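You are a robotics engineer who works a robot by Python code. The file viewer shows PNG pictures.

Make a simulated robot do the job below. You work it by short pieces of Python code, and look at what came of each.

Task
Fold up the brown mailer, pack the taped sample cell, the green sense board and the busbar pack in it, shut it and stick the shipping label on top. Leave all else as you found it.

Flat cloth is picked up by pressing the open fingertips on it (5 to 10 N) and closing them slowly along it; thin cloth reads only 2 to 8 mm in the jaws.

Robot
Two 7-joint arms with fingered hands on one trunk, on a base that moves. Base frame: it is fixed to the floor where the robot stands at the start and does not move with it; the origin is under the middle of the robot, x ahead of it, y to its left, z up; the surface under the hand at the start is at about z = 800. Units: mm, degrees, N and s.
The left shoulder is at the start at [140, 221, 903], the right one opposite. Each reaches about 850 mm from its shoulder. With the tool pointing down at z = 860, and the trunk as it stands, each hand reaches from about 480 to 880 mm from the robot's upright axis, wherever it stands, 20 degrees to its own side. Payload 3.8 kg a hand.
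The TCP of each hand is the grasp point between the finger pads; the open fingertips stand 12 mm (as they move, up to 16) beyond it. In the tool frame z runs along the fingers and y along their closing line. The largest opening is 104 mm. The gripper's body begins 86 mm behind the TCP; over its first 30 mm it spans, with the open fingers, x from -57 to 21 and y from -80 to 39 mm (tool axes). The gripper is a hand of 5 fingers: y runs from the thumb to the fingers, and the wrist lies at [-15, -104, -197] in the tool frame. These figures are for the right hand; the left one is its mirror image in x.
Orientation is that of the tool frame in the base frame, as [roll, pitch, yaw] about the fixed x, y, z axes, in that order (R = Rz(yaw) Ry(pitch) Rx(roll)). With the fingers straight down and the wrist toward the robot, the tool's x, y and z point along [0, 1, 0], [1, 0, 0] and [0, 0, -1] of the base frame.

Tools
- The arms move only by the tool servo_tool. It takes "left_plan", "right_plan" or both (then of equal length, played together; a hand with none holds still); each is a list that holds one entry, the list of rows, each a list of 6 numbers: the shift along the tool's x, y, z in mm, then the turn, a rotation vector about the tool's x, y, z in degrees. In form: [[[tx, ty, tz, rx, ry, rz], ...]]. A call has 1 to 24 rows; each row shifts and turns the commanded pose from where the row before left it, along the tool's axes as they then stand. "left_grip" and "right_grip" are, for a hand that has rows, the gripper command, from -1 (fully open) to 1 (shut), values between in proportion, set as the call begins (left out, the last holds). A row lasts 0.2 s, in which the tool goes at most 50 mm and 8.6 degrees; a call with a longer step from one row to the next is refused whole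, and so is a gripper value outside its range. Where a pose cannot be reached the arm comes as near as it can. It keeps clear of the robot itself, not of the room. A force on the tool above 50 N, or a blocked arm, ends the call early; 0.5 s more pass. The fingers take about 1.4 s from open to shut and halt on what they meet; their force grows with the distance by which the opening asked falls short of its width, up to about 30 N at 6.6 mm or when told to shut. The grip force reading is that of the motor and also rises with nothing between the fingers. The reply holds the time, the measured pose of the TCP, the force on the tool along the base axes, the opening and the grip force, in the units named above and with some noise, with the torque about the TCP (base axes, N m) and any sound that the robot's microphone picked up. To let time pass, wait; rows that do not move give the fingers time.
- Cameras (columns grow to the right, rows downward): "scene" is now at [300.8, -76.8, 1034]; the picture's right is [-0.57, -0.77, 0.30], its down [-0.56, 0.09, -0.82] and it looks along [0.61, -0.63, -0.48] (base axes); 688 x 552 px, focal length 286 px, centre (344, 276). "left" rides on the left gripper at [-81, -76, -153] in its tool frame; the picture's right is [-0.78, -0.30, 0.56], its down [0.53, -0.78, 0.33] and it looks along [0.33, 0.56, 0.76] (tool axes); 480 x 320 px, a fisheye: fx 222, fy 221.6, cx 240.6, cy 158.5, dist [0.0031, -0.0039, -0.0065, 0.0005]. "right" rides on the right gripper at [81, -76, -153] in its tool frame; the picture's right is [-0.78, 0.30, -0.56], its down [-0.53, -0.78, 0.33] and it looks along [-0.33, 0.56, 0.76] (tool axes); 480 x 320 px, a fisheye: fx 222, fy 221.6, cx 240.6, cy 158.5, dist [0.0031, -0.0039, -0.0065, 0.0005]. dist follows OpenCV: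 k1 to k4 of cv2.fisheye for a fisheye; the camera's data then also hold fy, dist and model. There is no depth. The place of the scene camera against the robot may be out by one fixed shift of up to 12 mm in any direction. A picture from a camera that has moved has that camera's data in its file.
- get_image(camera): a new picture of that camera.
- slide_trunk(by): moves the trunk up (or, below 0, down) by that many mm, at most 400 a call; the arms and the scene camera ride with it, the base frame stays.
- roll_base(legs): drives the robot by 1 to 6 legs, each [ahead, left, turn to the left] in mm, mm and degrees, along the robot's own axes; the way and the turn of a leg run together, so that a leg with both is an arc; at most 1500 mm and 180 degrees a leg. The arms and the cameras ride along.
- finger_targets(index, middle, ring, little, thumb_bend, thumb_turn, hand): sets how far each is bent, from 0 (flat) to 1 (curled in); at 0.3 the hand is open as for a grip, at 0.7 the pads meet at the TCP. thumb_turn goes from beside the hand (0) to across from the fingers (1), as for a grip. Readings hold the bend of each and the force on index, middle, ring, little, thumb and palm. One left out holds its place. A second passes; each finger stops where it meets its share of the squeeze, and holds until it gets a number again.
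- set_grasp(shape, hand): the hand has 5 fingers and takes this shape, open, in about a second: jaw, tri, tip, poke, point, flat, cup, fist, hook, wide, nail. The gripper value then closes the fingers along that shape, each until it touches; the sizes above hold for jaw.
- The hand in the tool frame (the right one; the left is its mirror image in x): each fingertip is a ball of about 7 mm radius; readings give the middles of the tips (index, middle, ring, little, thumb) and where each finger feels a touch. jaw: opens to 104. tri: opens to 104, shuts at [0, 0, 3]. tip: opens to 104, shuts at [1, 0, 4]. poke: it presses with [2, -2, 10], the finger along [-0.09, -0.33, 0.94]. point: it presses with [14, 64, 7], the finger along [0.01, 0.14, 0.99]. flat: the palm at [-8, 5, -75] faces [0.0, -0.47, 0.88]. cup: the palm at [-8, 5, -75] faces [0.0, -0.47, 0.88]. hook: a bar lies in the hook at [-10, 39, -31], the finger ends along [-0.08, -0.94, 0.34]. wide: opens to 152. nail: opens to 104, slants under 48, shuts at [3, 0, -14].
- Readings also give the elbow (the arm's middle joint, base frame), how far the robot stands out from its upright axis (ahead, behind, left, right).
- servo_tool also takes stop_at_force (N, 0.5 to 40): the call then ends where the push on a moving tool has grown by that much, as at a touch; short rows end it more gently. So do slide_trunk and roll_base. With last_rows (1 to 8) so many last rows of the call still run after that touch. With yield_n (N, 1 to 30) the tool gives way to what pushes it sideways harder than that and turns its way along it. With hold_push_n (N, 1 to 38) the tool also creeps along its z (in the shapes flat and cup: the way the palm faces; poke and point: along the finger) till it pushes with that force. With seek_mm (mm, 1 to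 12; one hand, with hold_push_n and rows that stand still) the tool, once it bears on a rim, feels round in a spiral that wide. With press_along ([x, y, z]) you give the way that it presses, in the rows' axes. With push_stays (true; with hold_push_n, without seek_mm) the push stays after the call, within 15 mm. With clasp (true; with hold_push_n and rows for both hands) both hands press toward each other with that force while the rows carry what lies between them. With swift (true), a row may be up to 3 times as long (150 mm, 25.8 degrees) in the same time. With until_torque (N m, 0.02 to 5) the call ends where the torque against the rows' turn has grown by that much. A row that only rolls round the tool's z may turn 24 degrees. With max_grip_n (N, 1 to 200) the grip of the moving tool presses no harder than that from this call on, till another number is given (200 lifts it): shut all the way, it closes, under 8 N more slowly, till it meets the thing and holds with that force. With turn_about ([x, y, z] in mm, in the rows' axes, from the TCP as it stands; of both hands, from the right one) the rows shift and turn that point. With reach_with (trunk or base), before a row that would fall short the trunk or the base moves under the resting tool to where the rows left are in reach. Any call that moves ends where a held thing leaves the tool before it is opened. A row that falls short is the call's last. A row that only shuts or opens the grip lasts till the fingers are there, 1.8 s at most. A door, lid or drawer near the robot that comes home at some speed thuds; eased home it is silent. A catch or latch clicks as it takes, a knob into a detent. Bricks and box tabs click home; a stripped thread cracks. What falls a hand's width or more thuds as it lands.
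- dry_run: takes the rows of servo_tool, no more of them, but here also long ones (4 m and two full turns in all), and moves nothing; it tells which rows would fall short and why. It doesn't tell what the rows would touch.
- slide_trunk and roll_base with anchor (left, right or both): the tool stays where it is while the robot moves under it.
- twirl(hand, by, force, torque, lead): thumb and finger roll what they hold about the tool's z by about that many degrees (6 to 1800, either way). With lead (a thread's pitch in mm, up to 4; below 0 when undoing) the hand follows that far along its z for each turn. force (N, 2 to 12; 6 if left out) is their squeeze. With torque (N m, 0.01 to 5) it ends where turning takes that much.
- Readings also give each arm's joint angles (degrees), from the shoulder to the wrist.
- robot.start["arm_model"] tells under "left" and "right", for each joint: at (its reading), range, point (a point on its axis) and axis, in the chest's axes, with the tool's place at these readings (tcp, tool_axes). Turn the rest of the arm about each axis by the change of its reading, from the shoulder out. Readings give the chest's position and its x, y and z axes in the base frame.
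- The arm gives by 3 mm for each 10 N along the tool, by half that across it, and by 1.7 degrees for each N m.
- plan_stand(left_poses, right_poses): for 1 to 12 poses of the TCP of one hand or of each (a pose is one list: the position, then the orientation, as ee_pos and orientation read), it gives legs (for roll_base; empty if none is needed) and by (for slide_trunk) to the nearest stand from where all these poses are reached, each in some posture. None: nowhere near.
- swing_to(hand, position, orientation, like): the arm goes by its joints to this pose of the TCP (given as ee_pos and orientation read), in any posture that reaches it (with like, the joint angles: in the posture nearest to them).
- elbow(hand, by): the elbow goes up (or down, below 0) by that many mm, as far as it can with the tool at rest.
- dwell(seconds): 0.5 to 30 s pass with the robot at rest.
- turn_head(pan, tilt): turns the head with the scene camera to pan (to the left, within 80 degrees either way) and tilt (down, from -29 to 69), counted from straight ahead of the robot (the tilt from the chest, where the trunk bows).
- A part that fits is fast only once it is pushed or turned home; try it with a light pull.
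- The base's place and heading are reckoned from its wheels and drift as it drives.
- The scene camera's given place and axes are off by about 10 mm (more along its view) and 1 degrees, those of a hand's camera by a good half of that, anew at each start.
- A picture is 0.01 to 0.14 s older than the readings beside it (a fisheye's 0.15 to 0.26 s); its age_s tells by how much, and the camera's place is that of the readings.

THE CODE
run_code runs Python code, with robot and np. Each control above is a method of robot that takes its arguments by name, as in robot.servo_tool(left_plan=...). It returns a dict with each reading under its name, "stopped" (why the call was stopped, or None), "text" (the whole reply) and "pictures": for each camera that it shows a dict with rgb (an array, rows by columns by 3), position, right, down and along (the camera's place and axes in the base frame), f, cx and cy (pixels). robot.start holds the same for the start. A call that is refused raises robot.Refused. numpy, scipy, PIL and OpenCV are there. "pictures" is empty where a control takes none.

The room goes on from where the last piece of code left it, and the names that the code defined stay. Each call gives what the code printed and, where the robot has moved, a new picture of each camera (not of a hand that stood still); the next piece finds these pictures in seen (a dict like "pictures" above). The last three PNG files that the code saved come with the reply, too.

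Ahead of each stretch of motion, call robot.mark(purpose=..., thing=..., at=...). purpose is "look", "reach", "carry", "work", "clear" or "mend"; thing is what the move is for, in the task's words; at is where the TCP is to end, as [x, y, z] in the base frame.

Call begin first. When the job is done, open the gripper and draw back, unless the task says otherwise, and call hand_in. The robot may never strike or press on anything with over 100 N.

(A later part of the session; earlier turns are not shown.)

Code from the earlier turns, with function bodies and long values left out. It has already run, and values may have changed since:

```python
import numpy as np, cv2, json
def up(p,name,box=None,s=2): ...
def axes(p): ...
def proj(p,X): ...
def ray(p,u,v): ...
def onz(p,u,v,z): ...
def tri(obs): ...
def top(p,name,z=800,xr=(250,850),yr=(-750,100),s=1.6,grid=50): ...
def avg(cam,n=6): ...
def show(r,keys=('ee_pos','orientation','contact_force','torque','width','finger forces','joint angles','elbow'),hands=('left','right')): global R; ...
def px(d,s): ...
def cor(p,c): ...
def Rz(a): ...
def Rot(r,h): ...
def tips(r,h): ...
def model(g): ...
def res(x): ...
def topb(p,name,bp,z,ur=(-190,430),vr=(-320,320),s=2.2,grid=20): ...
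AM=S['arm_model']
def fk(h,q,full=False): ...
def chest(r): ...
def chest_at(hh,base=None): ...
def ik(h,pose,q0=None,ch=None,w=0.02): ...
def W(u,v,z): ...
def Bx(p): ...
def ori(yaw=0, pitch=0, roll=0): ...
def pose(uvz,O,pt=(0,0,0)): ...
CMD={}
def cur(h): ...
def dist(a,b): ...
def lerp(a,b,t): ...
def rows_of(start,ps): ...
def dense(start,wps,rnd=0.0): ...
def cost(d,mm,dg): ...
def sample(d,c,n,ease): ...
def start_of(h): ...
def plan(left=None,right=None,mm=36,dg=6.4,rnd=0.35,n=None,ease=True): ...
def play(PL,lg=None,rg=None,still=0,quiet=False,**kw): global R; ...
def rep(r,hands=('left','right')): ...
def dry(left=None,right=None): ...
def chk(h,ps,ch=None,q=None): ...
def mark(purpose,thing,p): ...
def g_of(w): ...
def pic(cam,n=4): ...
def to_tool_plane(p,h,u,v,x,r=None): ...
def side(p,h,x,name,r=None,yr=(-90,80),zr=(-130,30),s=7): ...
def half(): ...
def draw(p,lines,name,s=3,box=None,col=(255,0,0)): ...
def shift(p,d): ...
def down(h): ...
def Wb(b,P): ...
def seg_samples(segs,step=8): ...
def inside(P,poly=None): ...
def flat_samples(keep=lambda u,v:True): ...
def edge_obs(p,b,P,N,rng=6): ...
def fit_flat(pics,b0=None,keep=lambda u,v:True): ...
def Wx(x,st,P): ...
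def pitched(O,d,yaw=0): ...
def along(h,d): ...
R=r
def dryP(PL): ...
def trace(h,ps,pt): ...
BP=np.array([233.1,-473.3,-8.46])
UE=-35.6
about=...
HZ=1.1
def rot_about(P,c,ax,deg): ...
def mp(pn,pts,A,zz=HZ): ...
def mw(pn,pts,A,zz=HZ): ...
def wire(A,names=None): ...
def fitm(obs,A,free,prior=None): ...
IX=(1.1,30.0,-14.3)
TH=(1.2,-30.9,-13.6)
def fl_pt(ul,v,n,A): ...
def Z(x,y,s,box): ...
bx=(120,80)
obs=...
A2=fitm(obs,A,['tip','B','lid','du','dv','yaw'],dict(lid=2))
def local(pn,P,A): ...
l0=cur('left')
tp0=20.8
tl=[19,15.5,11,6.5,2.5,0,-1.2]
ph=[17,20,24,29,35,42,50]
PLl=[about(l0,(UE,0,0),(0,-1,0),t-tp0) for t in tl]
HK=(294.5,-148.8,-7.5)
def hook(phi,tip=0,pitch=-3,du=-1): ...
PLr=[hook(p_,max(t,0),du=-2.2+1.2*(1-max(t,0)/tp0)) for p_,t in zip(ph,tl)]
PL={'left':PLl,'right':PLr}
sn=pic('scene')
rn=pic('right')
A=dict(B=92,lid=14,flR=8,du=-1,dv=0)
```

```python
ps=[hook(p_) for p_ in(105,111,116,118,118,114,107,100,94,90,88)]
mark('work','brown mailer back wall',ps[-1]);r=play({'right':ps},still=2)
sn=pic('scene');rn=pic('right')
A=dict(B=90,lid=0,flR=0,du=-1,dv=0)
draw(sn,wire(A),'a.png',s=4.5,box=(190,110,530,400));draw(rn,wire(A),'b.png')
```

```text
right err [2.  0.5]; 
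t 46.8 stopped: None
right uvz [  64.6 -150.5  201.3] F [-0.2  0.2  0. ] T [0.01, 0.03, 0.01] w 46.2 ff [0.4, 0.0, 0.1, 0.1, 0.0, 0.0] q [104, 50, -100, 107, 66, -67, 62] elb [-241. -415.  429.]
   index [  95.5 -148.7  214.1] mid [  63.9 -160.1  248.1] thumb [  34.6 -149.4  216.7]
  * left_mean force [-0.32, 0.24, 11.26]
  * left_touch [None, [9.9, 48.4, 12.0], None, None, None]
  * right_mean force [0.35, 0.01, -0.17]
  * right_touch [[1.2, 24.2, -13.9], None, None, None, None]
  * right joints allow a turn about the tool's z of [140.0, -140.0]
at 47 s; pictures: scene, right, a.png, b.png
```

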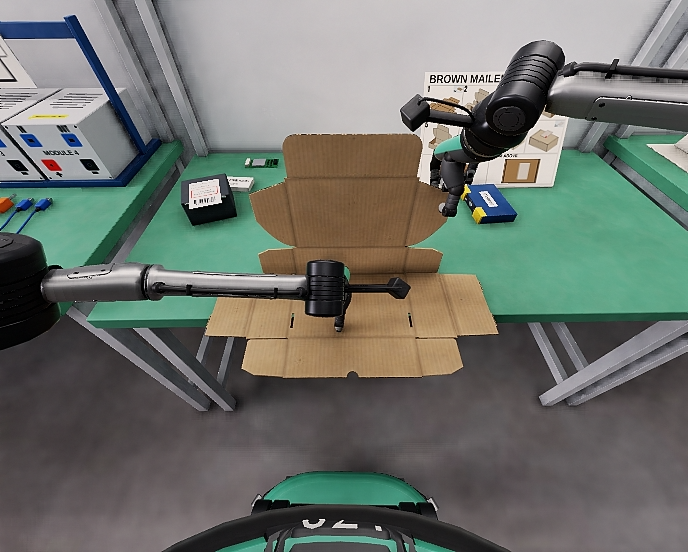

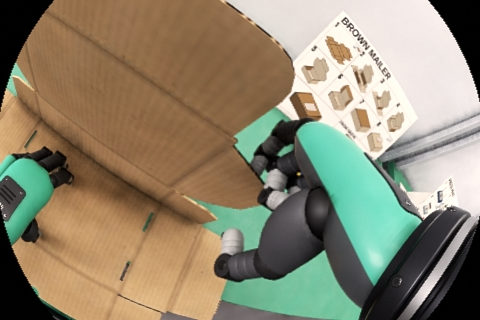

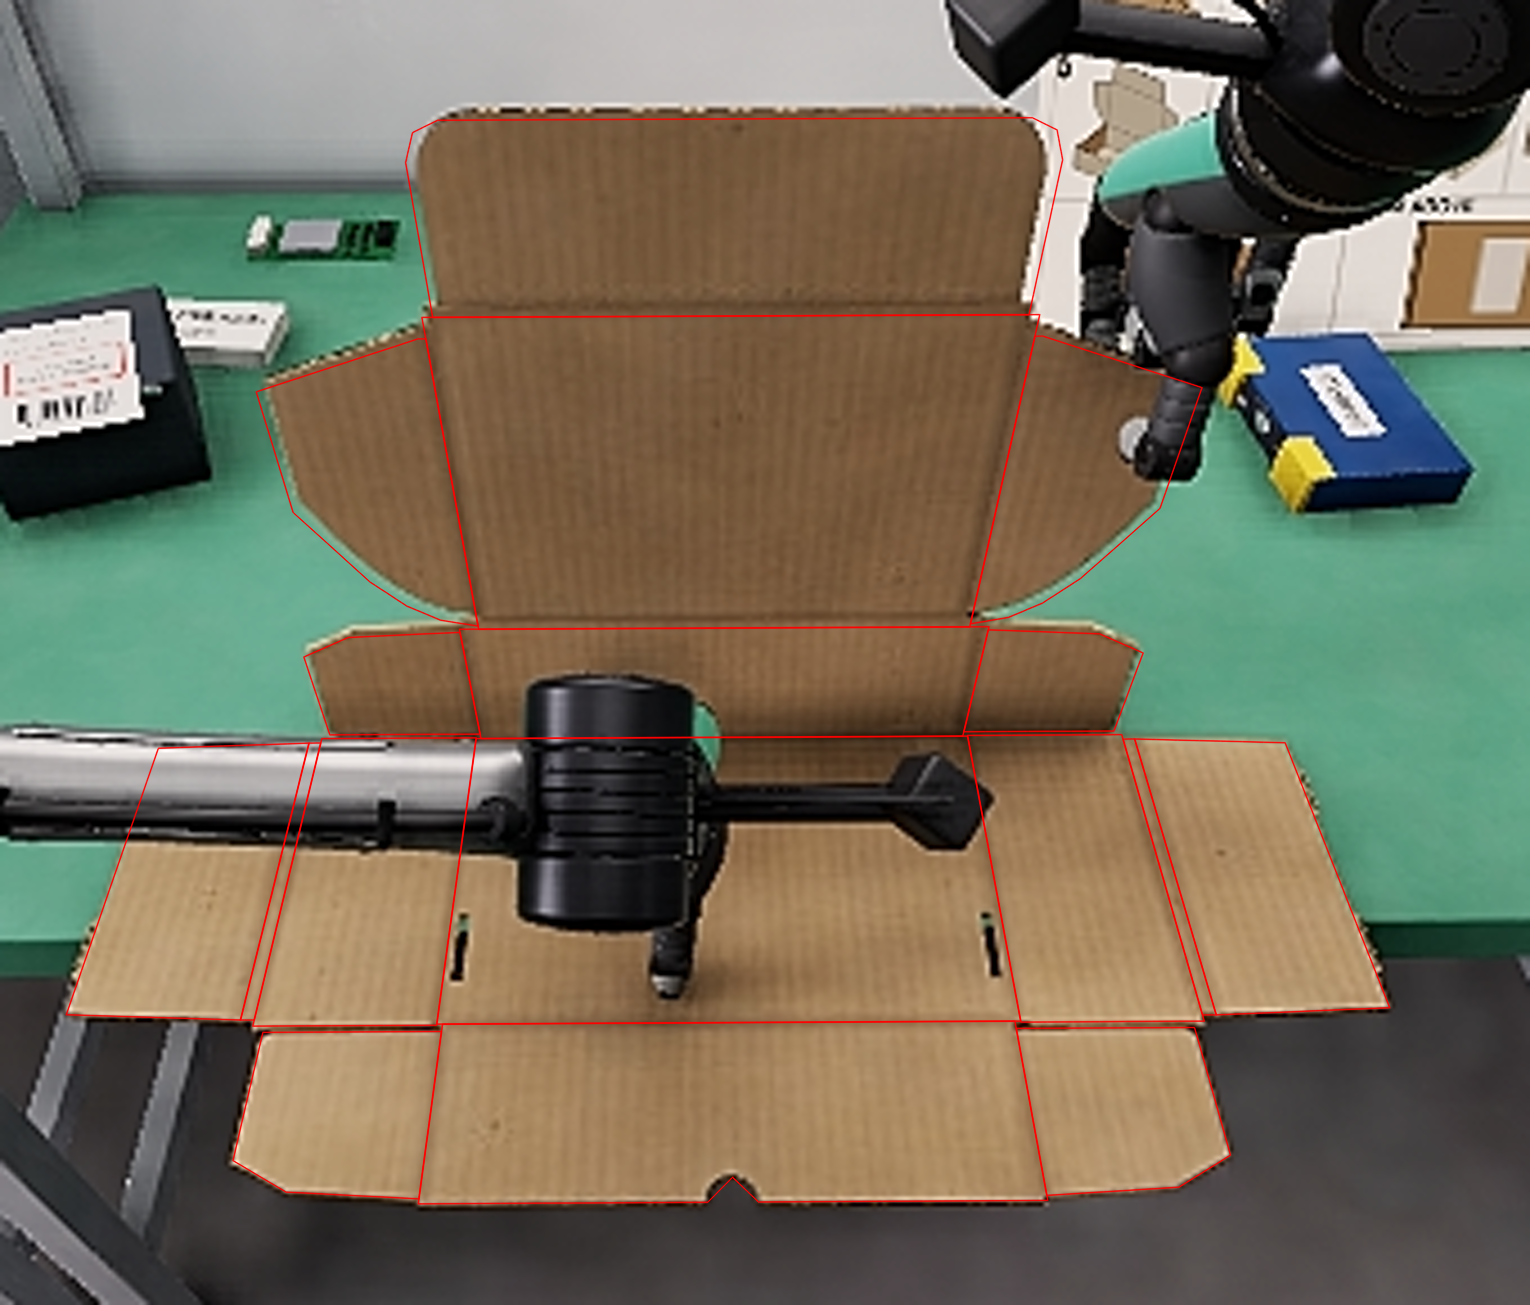

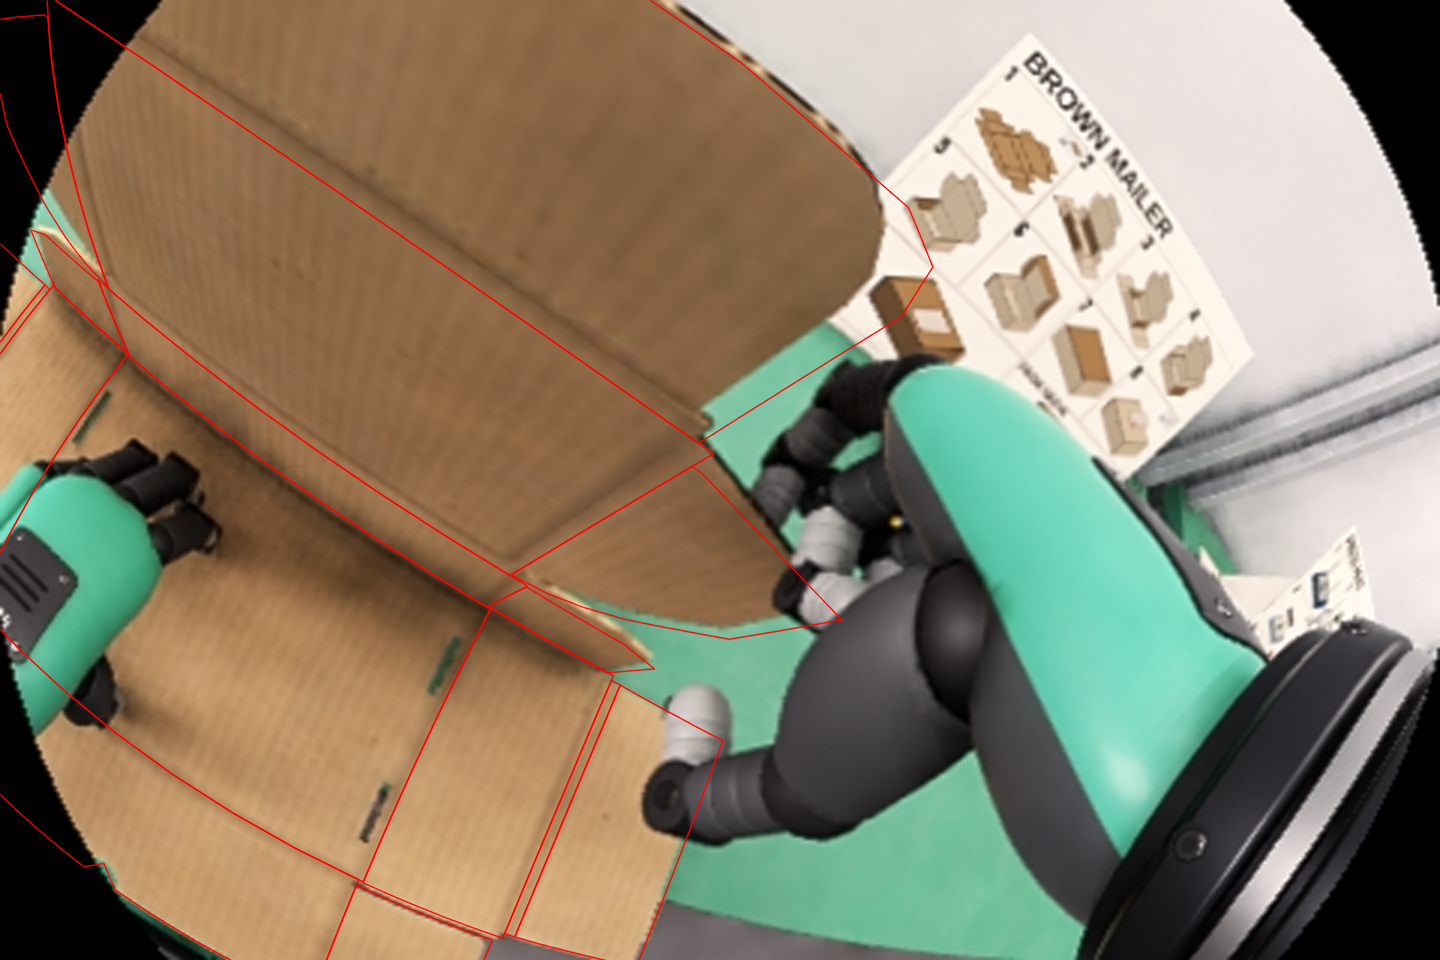

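```python
ps=[hook(p_) for p_ in(84,78,73,70)]
e=ps[-1];ps+=[shift(e,(4,-4,14)),shift(e,(-4,-10,34)),shift(e,(-30,-16,42))]
mark('clear','brown mailer lid',ps[-1])
if dryP({'right':ps}): r=play({'right':ps})
sn=pic('scene');rn=pic('right')
A=dict(B=73,lid=0,flR=0,du=-1,dv=0)
draw(sn,wire(A),'a.png',s=4.5,box=(190,90,530,400));draw(rn,wire(A),'b.png')
```

```text
7 rows; every row is in reach
right err [2.3 0.4]; 
t 48.8 stopped: None
right uvz [ 102.1 -163.3  226.7] F [ 0.8 -0.4  0.2] T [-0.01, -0.01, 0.0] w 45.7 ff [0.0, 0.1, 0.1, 0.1, 0.0, 0.0] q [105, 48, -98, 98, 70, -67, 54] elb [-237. -402.  436.]
   index [ 133.3 -161.8  237.3] mid [ 101.3 -172.8  273.5] thumb [  72.1 -162.1  242.1]
  * left_touch [None, [10.0, 47.8, 11.9], None, None, None]
  * right joints allow a turn about the tool's z of [120.0, -120.0]
at 49 s; pictures: scene, right, a.png, b.png
```

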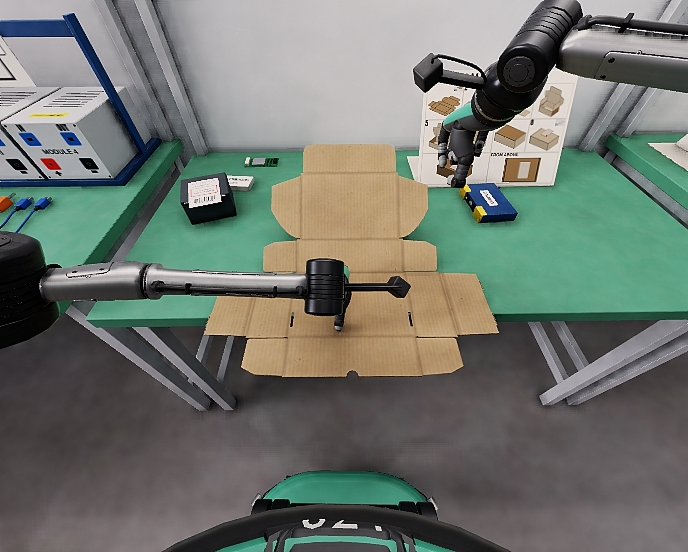

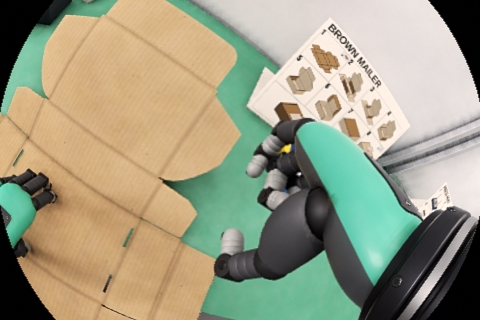

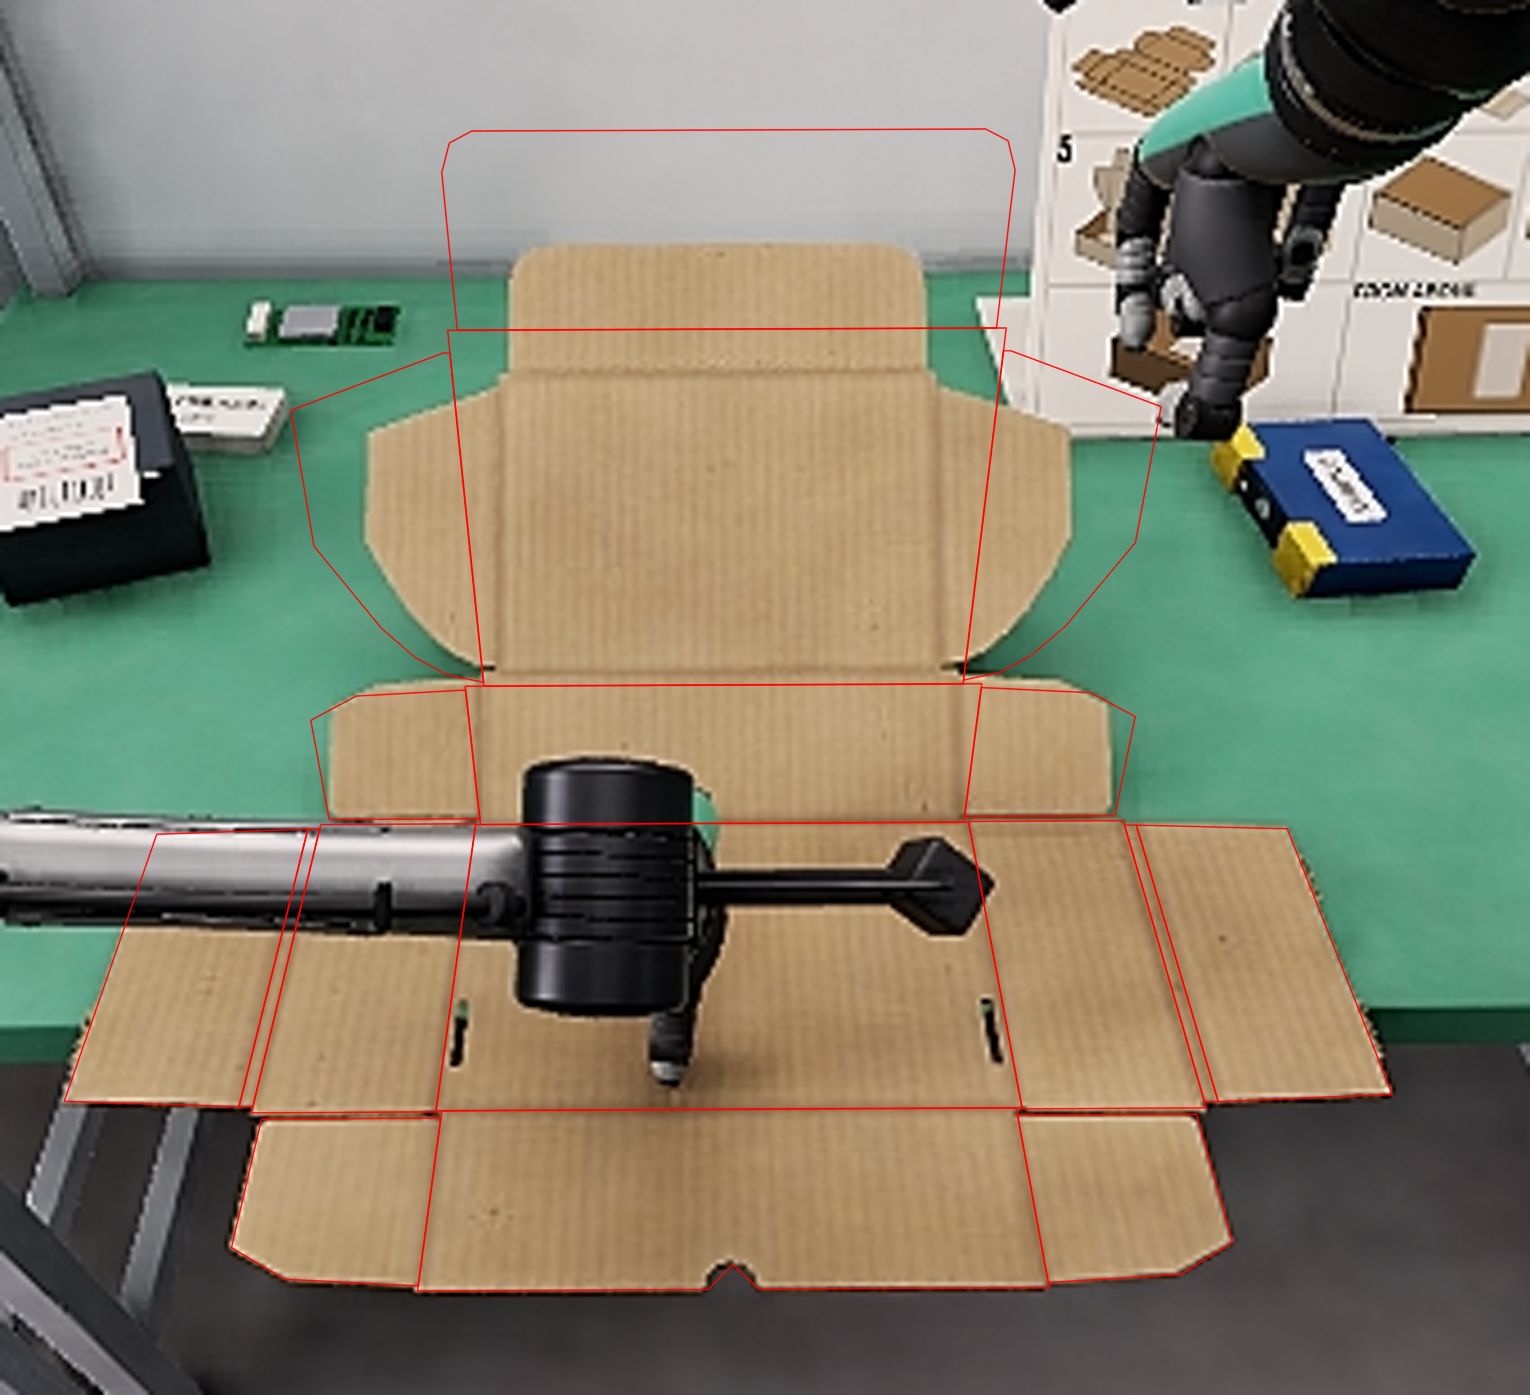

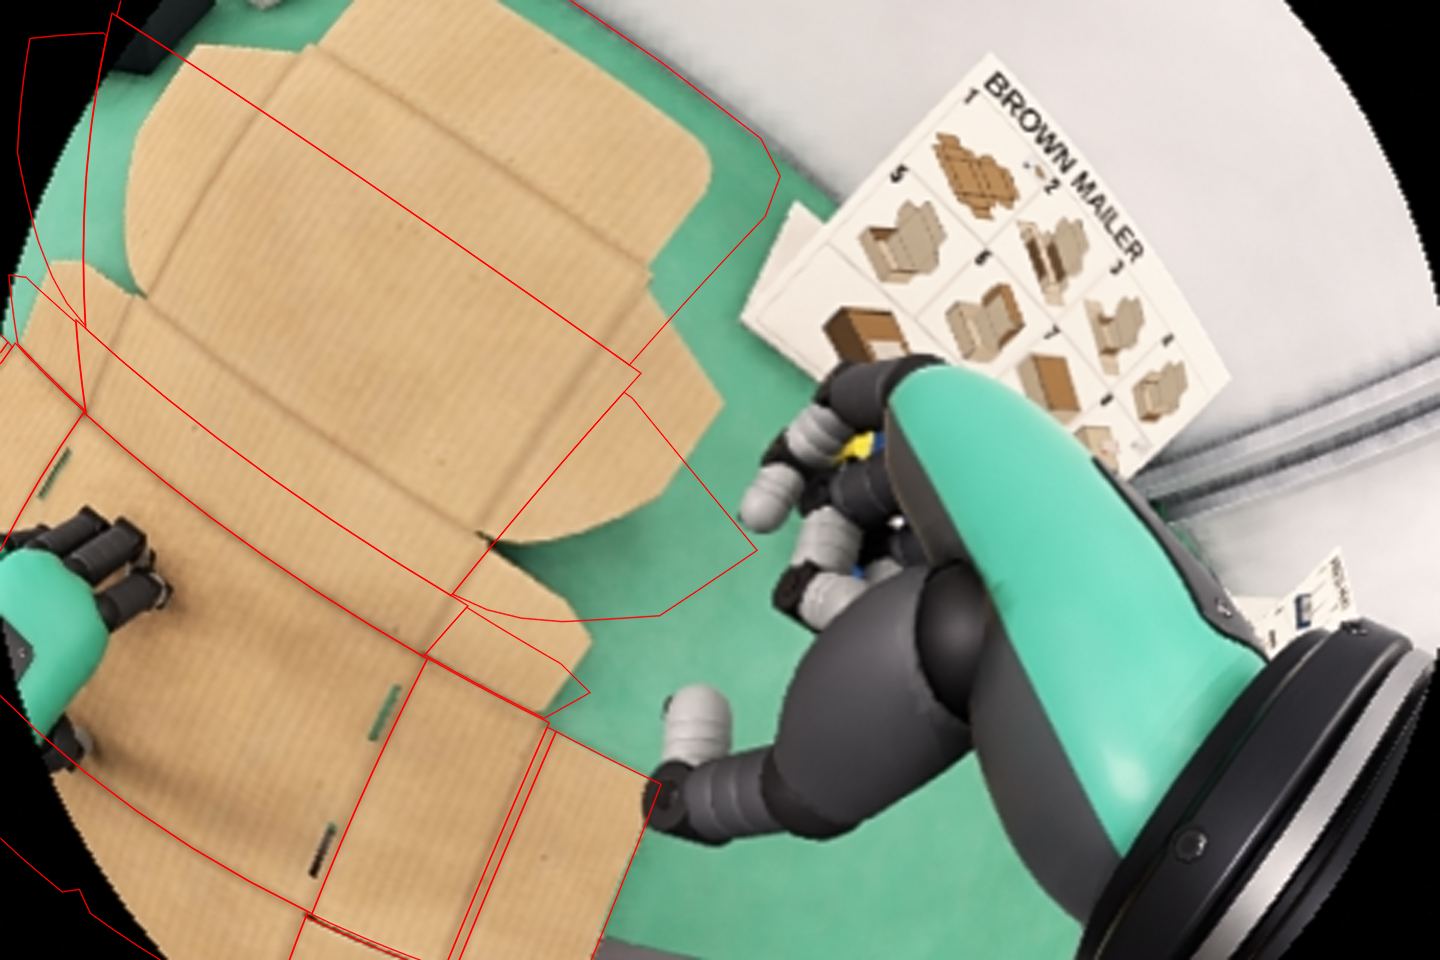

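```python
bx=(190,90)
obs=[(sn,'flR',(290,-185),Z(1070,428,4.5,bx)),(sn,'flL',(290,185),Z(368,434,4.5,bx)),(sn,'lid',(161,115),Z(497,667,4.5,bx)),(sn,'lid',(161,-115),Z(942,665,4.5,bx)),(sn,'iR',(76,-288.5),Z(1287,828,4.5,bx)),(sn,'iR',(-76,-288.5),Z(1391,1094,4.5,bx)),(sn,'iL',(-76,288.5),Z(64,1100,4.5,bx)),
(rn,'flR',(290,-185),Z(723,402,3,(0,0))),(rn,'lid',(161,-115),Z(478,534,3,(0,0))),(rn,'lid',(161,115),Z(146,296,3,(0,0))),(rn,'flL',(290,185),Z(199,45,3,(0,0))),(rn,'eBR',(142,-201),Z(591,640,3,(0,0)))]
A=fitm(obs,dict(B=40,du=-1),['B','lid','flR','du','dv','yaw'],dict(flR=3))
```

```text
{'B': 36.2, 'lid': -3.3, 'flR': 0.2, 'du': -1.3, 'dv': 0.5, 'yaw': 0.1} res [-0.7, 0.5, -0.0, 0.0, -0.0, 1.0, -0.1, 0.9, -0.3, 0.1, -0.0, -0.0, -0.4, 0.5, 1.4, -0.3, -0.2, -0.3, -0.3, 0.2, 1.0, -1.5, 1.5, 0.4]
at 49 s; pictures: none, as the robot has not moved
```

```python
BP=np.r_[W(-1.3,0.5,0)[:2],BP[2]+0.1];UE=-34.3
l0=cur('left')
pl=[shift(l0,(2,2,16)),pose((30,65,30),ori(-75)),pose((30,65,16.5),ori(-75))]
OFW=ori(10,27)
def fw(th_,r=66,n=-9,O=None,v=-65): return pose(mp('F',[(-81.5-r,v,HZ+n)],dict(F=th_))[0],OFW if O is None else O,TH)
pr=[pose((-60,-170,150),ori(8,12),TH),pose((-185,-110,40),OFW,TH),pose((-180,-70,-14),OFW,TH),fw(-3)]
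PL=plan(pl,pr,mm=34,rnd=0.4);trace('right',PL['right'],TH)
if dryP(PL):
    mark('reach','brown mailer front wall',pr[-1]);r=play(PL)
    mark('work','brown mailer',pl[-1]);r=play({'left':[start_of('left')]*3},hold_push_n=17,push_stays=True)
```

```text
right [[52.0, -165.0, 229.0], [31.0, -166.0, 214.0], [6.0, -167.0, 197.0], [-22.0, -168.0, 177.0], [-52.0, -165.0, 154.0], [-84.0, -157.0, 128.0], [-115.0, -144.0, 102.0], [-144.0, -130.0, 76.0], [-168.0, -115.0, 50.0], [-183.0, -99.0, 25.0], [-181.0, -82.0, 2.0], [-169.0, -69.0, -13.0], [-147.0, -65.0, -11.0]]
13 rows; every row is in reach
left err [22.6 26.3]; right err [121.    7.2]; 
t 51.4 stopped: None
left uvz [14.8 51.7 26.8] F [ 0.4 -0.6  0.6] T [0.01, -0.01, -0.01] w 79.0 ff [0.0, 0.1, 0.0, 0.0, 0.0, 0.0] q [85, 40, -108, 101, 58, -34, 30] elb [-194.  406.  354.]
   index [42.3 12.3 23.3] mid [54.1 23.5 23.2] thumb [-17.   87.   23.3]
right uvz [ -93.5 -131.4   86.4] F [ 0.6 -0.1  0.4] T [-0.02, 0.02, 0.03] w 45.7 ff [0.0, 0.0, 0.0, 0.0, 0.0, 0.1] q [79, 70, -115, 144, -8, -64, 95] elb [-330. -468.  358.]
   index [ -69.5 -126.   108.4] mid [-110.8 -143.8  129.1] thumb [-126.9 -135.6   88.7]
  * right hand out of reach, approached as far as the arm can row 8 (row 8: joint 4 at its end (1 is at the shoulder); short by 21.0 mm and 2.0 degrees)
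  * left joints allow a turn about the tool's z of [10.0, -160.0]
  * right joints allow a turn about the tool's z of [80.0, -50.0]
left err [13.3  0.2]; 
t 52.4 stopped: None
left uvz [15.5 51.8 13.5] F [-0.6  0.4  8.2] T [0.08, 0.02, 0.03] w 78.4 ff [0.1, 4.1, 0.0, 0.0, 5.4, 0.0] q [83, 40, -108, 100, 56, -32, 30] elb [-194.  401.  343.]
   index [43.  12.4 10.2] mid [54. 25. 11.] thumb [-16.3  87.1   9.9]
  * left_mean force [0.1, 0.03, 2.57]
  * left_still pressing with 17
  * left_touch [None, [7.5, 47.3, 10.1], None, None, [-3.2, -54.3, 9.5]]
  * right_mean force [-0.09, -0.18, 0.14]
  * left joints allow a turn about the tool's z of [10.0, -170.0]
at 52 s; pictures: scene, right, left
```

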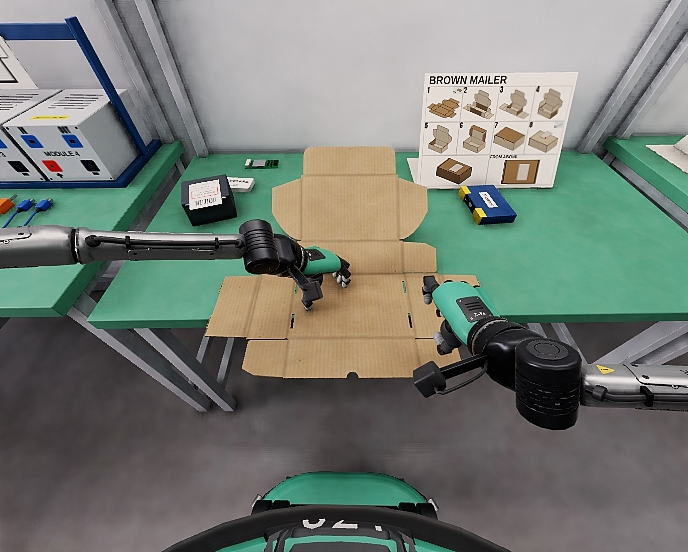

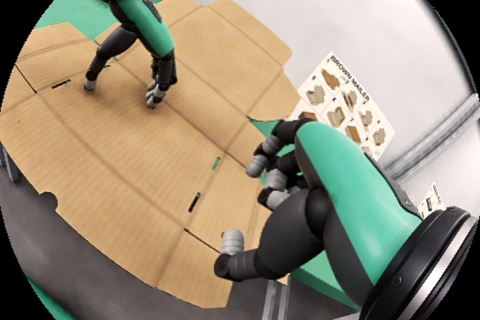

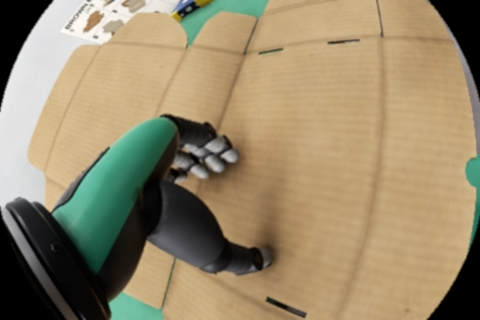

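```python
WR={'right':np.array([-15,-104,-197.]),'left':np.array([15,-104,-197.])}
def swd(h,ps,ch=None):
    c,C=ch or chest(R);sh=c+C@np.array(AM[h]['point'][1]);return np.array([np.linalg.norm(p[0]+p[1]@WR[h]-sh) for p in ps])
_dryP=dryP
def dryP(PL):
    ok=_dryP(PL)
    for h in PL:
        d=swd(h,PL[h]);print(h,'shoulder-wrist',int(d.min()),int(d.max()),end='; ')
        if d.min()<258 or d.max()>617: ok=False;print('!!',d.round())
    print();return ok
def good(r): return not r['stopped'] and not any('out of reach' in k or 'short' in k for k in r)
l0=cur('left')
pl=[shift(l0,(1,1,12)),pose((30,65,26),ori(-75)),pose((30,65,16),ori(-75))]
pr=[pose((-135,-110,32),OFW,TH),pose((-182,-76,20),OFW,TH),pose((-180,-68,-14),OFW,TH),fw(-3)]
PL=plan(pl,pr,mm=24,dg=5,rnd=0.35);trace('right',PL['right'],TH)
if dryP(PL):
    mark('reach','brown mailer front wall',pr[-1]);r=play(PL)
    if good(r):
        mark('work','brown mailer',pl[-1]);r=play({'left':[start_of('left')]*3},hold_push_n=17,push_stays=True)
```

```text
right [[-131.0, -129.0, 73.0], [-133.0, -121.0, 55.0], [-140.0, -108.0, 34.0], [-160.0, -92.0, 26.0], [-180.0, -76.0, 15.0], [-180.0, -69.0, -8.0], [-163.0, -66.0, -13.0], [-147.0, -65.0, -11.0]]
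8 rows; every row is in reach
left shoulder-wrist 444 495; right shoulder-wrist 262 335; 
left err [2.  0.7]; right err [1.9 0.3]; 
t 54.5 stopped: None
left uvz [29.4 63.7 14.7] F [-0.8 -0.3  5.6] T [-0.12, -0.03, -0.03] w 78.5 ff [0.0, 4.2, 0.1, 0.0, 1.2, 0.1] q [81, 38, -103, 86, 104, -35, -38] elb [-193.  395.  334.]
   index [36.7 16.2 11.5] mid [51.5 22.  11.4] thumb [ 16.2 109.3  11. ]
right uvz [-112.7  -59.8  -11.1] F [ 0.5 -0.4 -0.3] T [0.01, -0.03, 0.0] w 45.7 ff [0.0, 0.1, 0.0, 0.1, 0.1, 0.0] q [62, 46, -120, 126, -32, -77, 110] elb [-271. -397.  268.]
   index [-91.8 -54.7  13.8] mid [-135.   -73.5   28.8] thumb [-146.1  -64.5  -13.1]
  * left_touch [None, [10.0, 47.4, 11.7], None, None, [-2.5, -53.8, 11.4]]
  * left joints allow a turn about the tool's z of [90.0, -10.0]
  * right joints allow a turn about the tool's z of [120.0, -90.0]
left err [2.8 0.6]; 
t 55.7 stopped: None
left uvz [30.  63.6 13.5] F [-2.   1.2 16.8] T [0.02, -0.06, -0.11] w 81.2 ff [0.1, 9.2, 0.1, 0.0, 7.6, 0.0] q [81, 38, -102, 86, 104, -36, -38] elb [-189.  393.  334.]
   index [37.  16.1 10.2] mid [52.4 21.6 11.1] thumb [ 17.4 111.7  10. ]
  * left_mean force [-1.57, 0.79, 14.34]
  * left_still pressing with 17
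  * left_touch [None, [9.1, 45.4, 10.4], None, None, [-3.3, -54.8, 11.4]]
  * right_mean force [0.06, -0.03, -0.21]
  * left joints allow a turn about the tool's z of [90.0, -10.0]
at 56 s; pictures: scene, right, left
```

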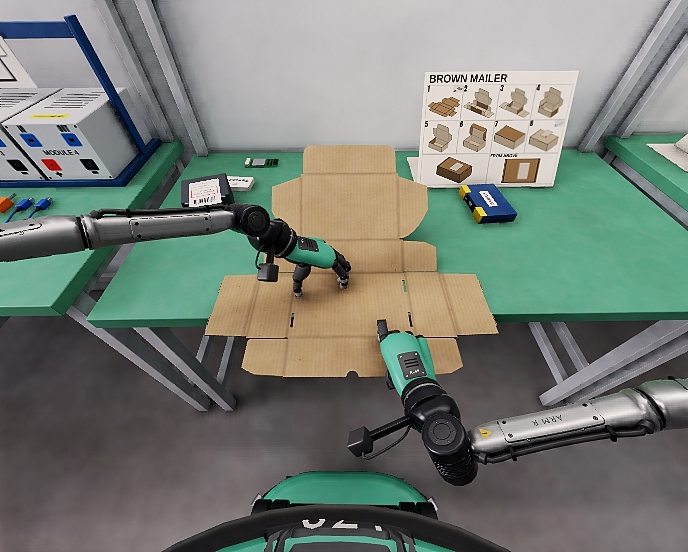

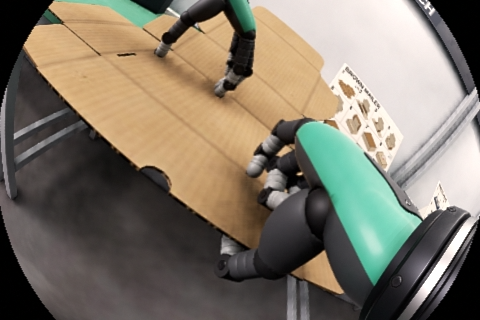

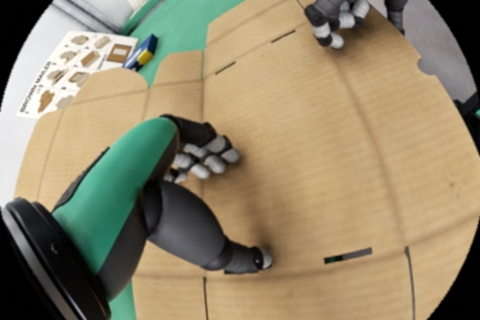

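```python
def ofw(t): return ori(10,27-9*np.clip((t-90)/70,0,1))
ps=[fw(t,O=ofw(t)) for t in(3,12,24,38,53,68,83,98,112,124,133)]
PL={'right':ps}
if dryP(PL):
    mark('work','brown mailer front wall',fw(170,O=ofw(170)));r=play(PL)
    if good(r):
        ps=[fw(t,O=ofw(t)) for t in(141,149,156,162,167,171)]
        r=play({'right':ps},stop_at_force=9)
    sn=pic('scene');rn=pic('right');ln=pic('left')
    A=dict(B=36,lid=-3,F=171)
    draw(sn,wire(A),'a.png',s=4.5,box=(190,190,530,400));draw(rn,wire(A),'b.png')
```

```text
11 rows; every row is in reach
right shoulder-wrist 296 351; 
right err [2.6 0.5]; 
t 58.5 stopped: None
right uvz [ -8.5 -60.5  56.5] F [-3.3 -0.6  1.9] T [-0.02, 0.07, 0.0] w 44.8 ff [0.0, 0.0, 0.0, 0.0, 3.8, 0.0] q [77, 47, -109, 123, -3, -64, 98] elb [-246. -405.  320.]
   index [ 14.7 -54.8  79.2] mid [-26.7 -73.6  98.7] thumb [-42.  -65.5  59.3]
  * left_still pressing with 17
  * left_touch [None, [8.0, 49.9, 11.5], None, None, [-1.6, -54.4, 10.9]]
  * right_touch [None, None, None, None, [-2.0, -25.0, -6.4]]
  * right joints allow a turn about the tool's z of [100.0, -80.0]
right err [33.9  1.3]; 
t 60.2 stopped: stopped in row 3 (right hand): the force on the tool changed by as much as was asked; the commanded pose now lies on the row's line, as far along as the tool got
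right uvz [  4.7 -58.3  49. ] F [-3.6 -1.7  3.4] T [-0.05, 0.16, -0.01] w 46.1 ff [0.0, 2.8, 0.1, 0.1, 6.2, 0.1] q [77, 46, -108, 119, 1, -62, 96] elb [-236. -396.  322.]
   index [ 28.8 -52.4  70.8] mid [-12.9 -69.8  93. ] thumb [-29.3 -62.9  51.9]
  * left_still pressing with 17
  * left_touch [None, [9.0, 48.9, 11.5], None, None, [-2.9, -55.0, 10.0]]
  * right_touch [None, [-9.9, -2.1, -27.3], None, None, [-3.5, -26.7, -6.3]]
  * right joints allow a turn about the tool's z of [110.0, -340.0]
  * stopped in row 3 (right hand) the force on the tool changed by as much as was asked; the commanded pose now lies on the row's line, as far along as the tool got
at 60 s; pictures: scene, right, a.png, b.png
```

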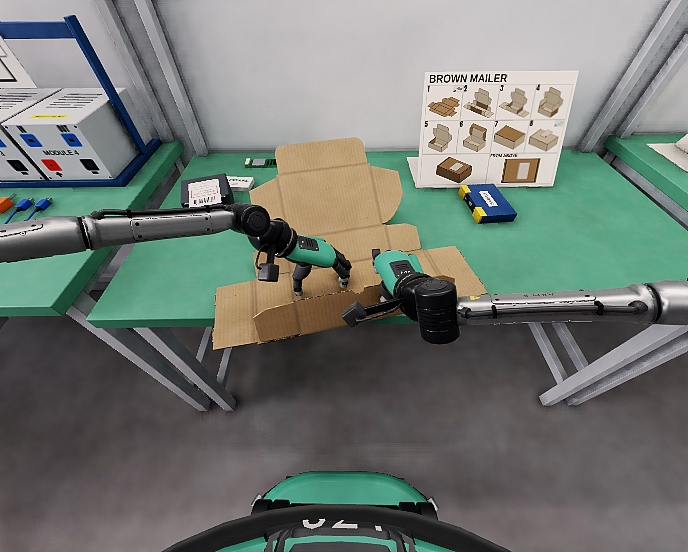

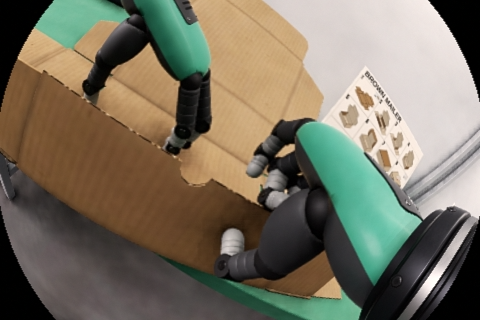

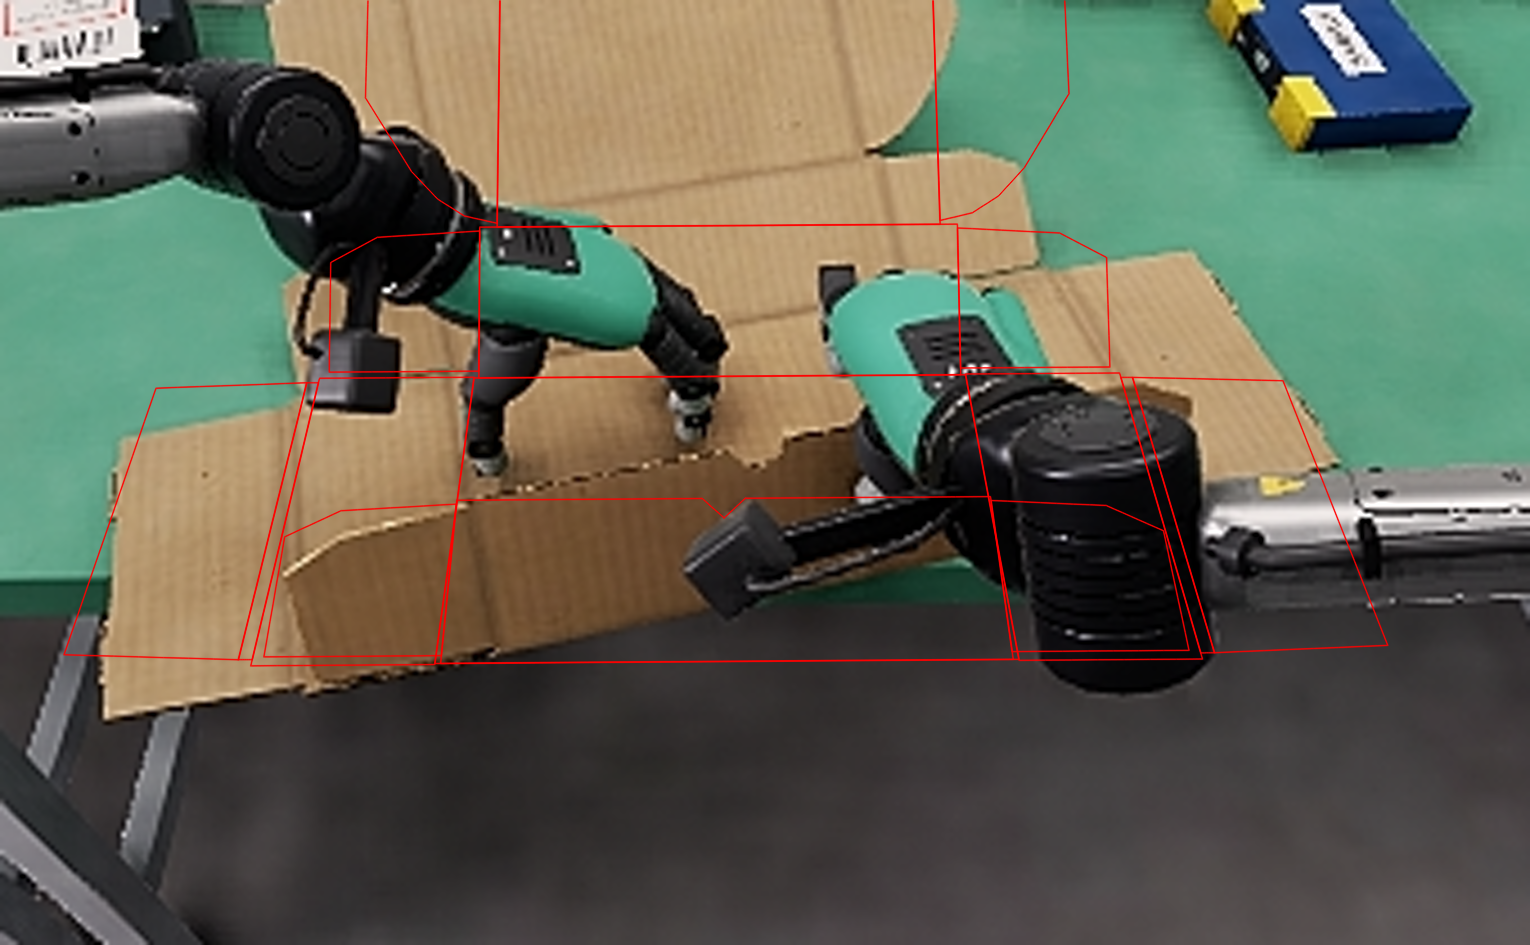

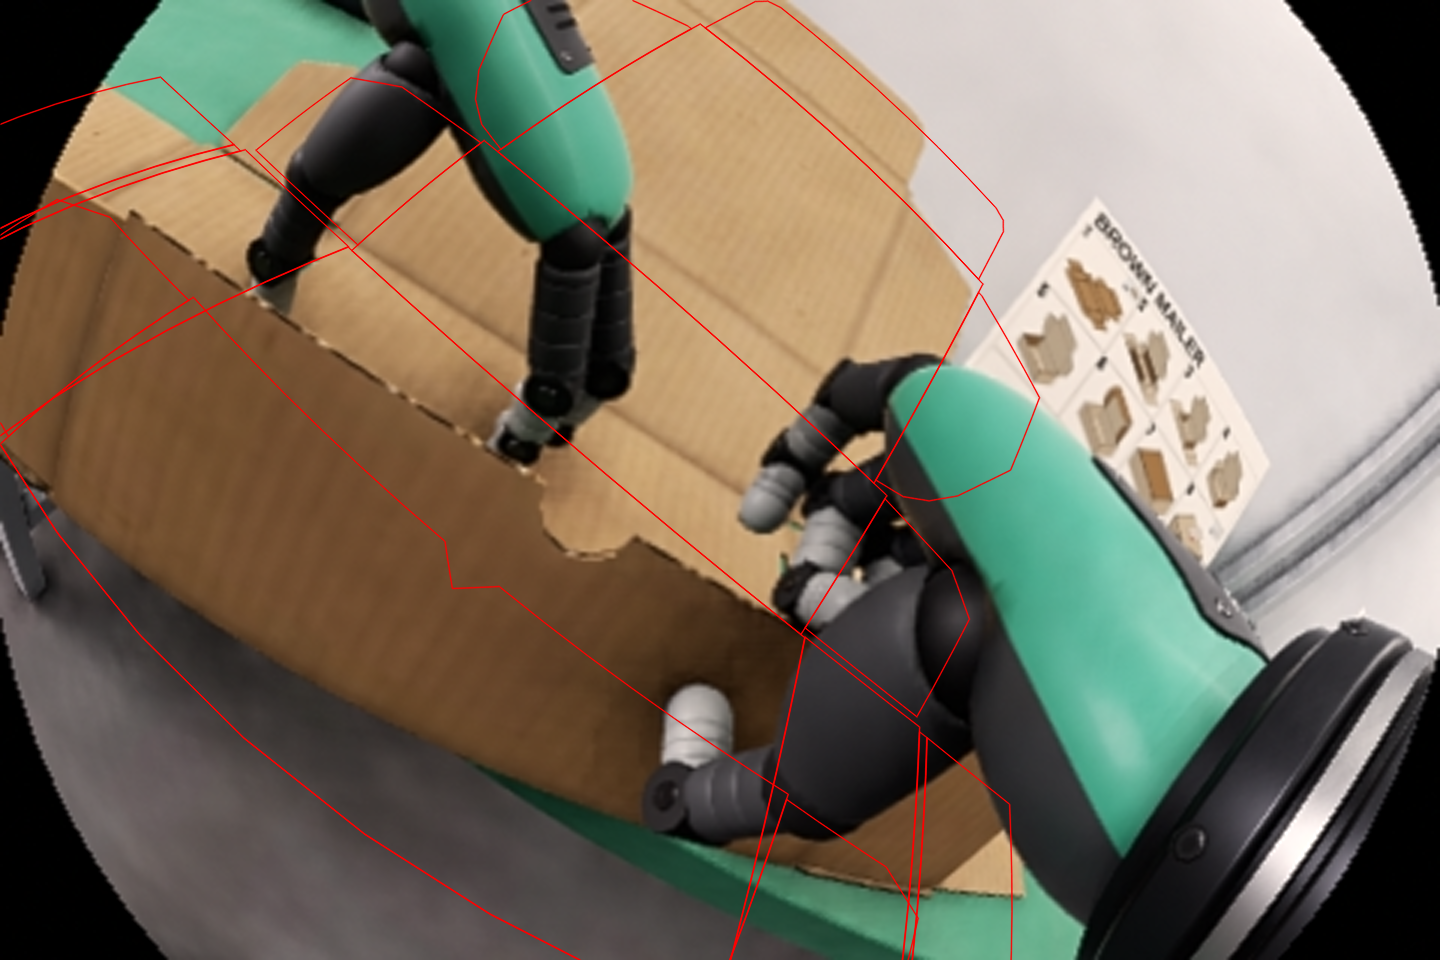

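```python
bx=(190,190);o=(0,0)
obs=[(sn,'iR',(76,-288.5),Z(1195,252,4.5,bx)),(sn,'iR',(-76,-288.5),Z(1338,465,4.5,bx)),(sn,'iL',(-76,288.5),Z(105,716,4.5,bx)),(sn,'iL',(76,288.5),Z(121,440,4.5,bx)),(sn,'lid',(161,-115),Z(866,152,4.5,bx)),(sn,'eFL',(-142,201),Z(284,573,4.5,bx)),(sn,'F',(-160,10),Z(725,452,4.5,bx)),(sn,'F',(-160,-10),Z(785,440,4.5,bx)),
(rn,'F',(-160,10),Z(537,478,3,o)),(rn,'F',(-160,-10),Z(637,540,3,o)),(rn,'F',(-160,124),Z(133,212,3,o)),(rn,'iR',(-76,-288.5),Z(1025,896,3,o))]
A=fitm(obs,dict(B=36,lid=-3,F=112,yaw=12,du=20),['F','B','du','dv','yaw'])
print(local('F',Bx(tips(R,'right')[4]),A),[local('base',Bx(t),A) for t in tips(R,'left')[[1,4]]])
draw(sn,wire(A),'a.png',s=4.5,box=(190,190,530,400));draw(rn,wire(A),'b.png')
```

```text
{'F': 111.8, 'B': 38.6, 'du': 31.7, 'dv': -2.0, 'yaw': 12.9} res [-0.6, 0.2, 0.5, -0.1, -0.4, 0.8, 0.1, 0.3, 0.3, 0.4, -0.5, -0.0, 2.3, -0.8, -0.8, -0.1, 6.5, 2.1, -0.0, -2.4, -0.5, -3.8, -0.8, 0.7]
[-131.85  -45.8    -9.87] [array([27.12, 15.09,  9.83]), array([ 13.59, 112.17,   9.31])]
at 60 s; pictures: a.png, b.png
```

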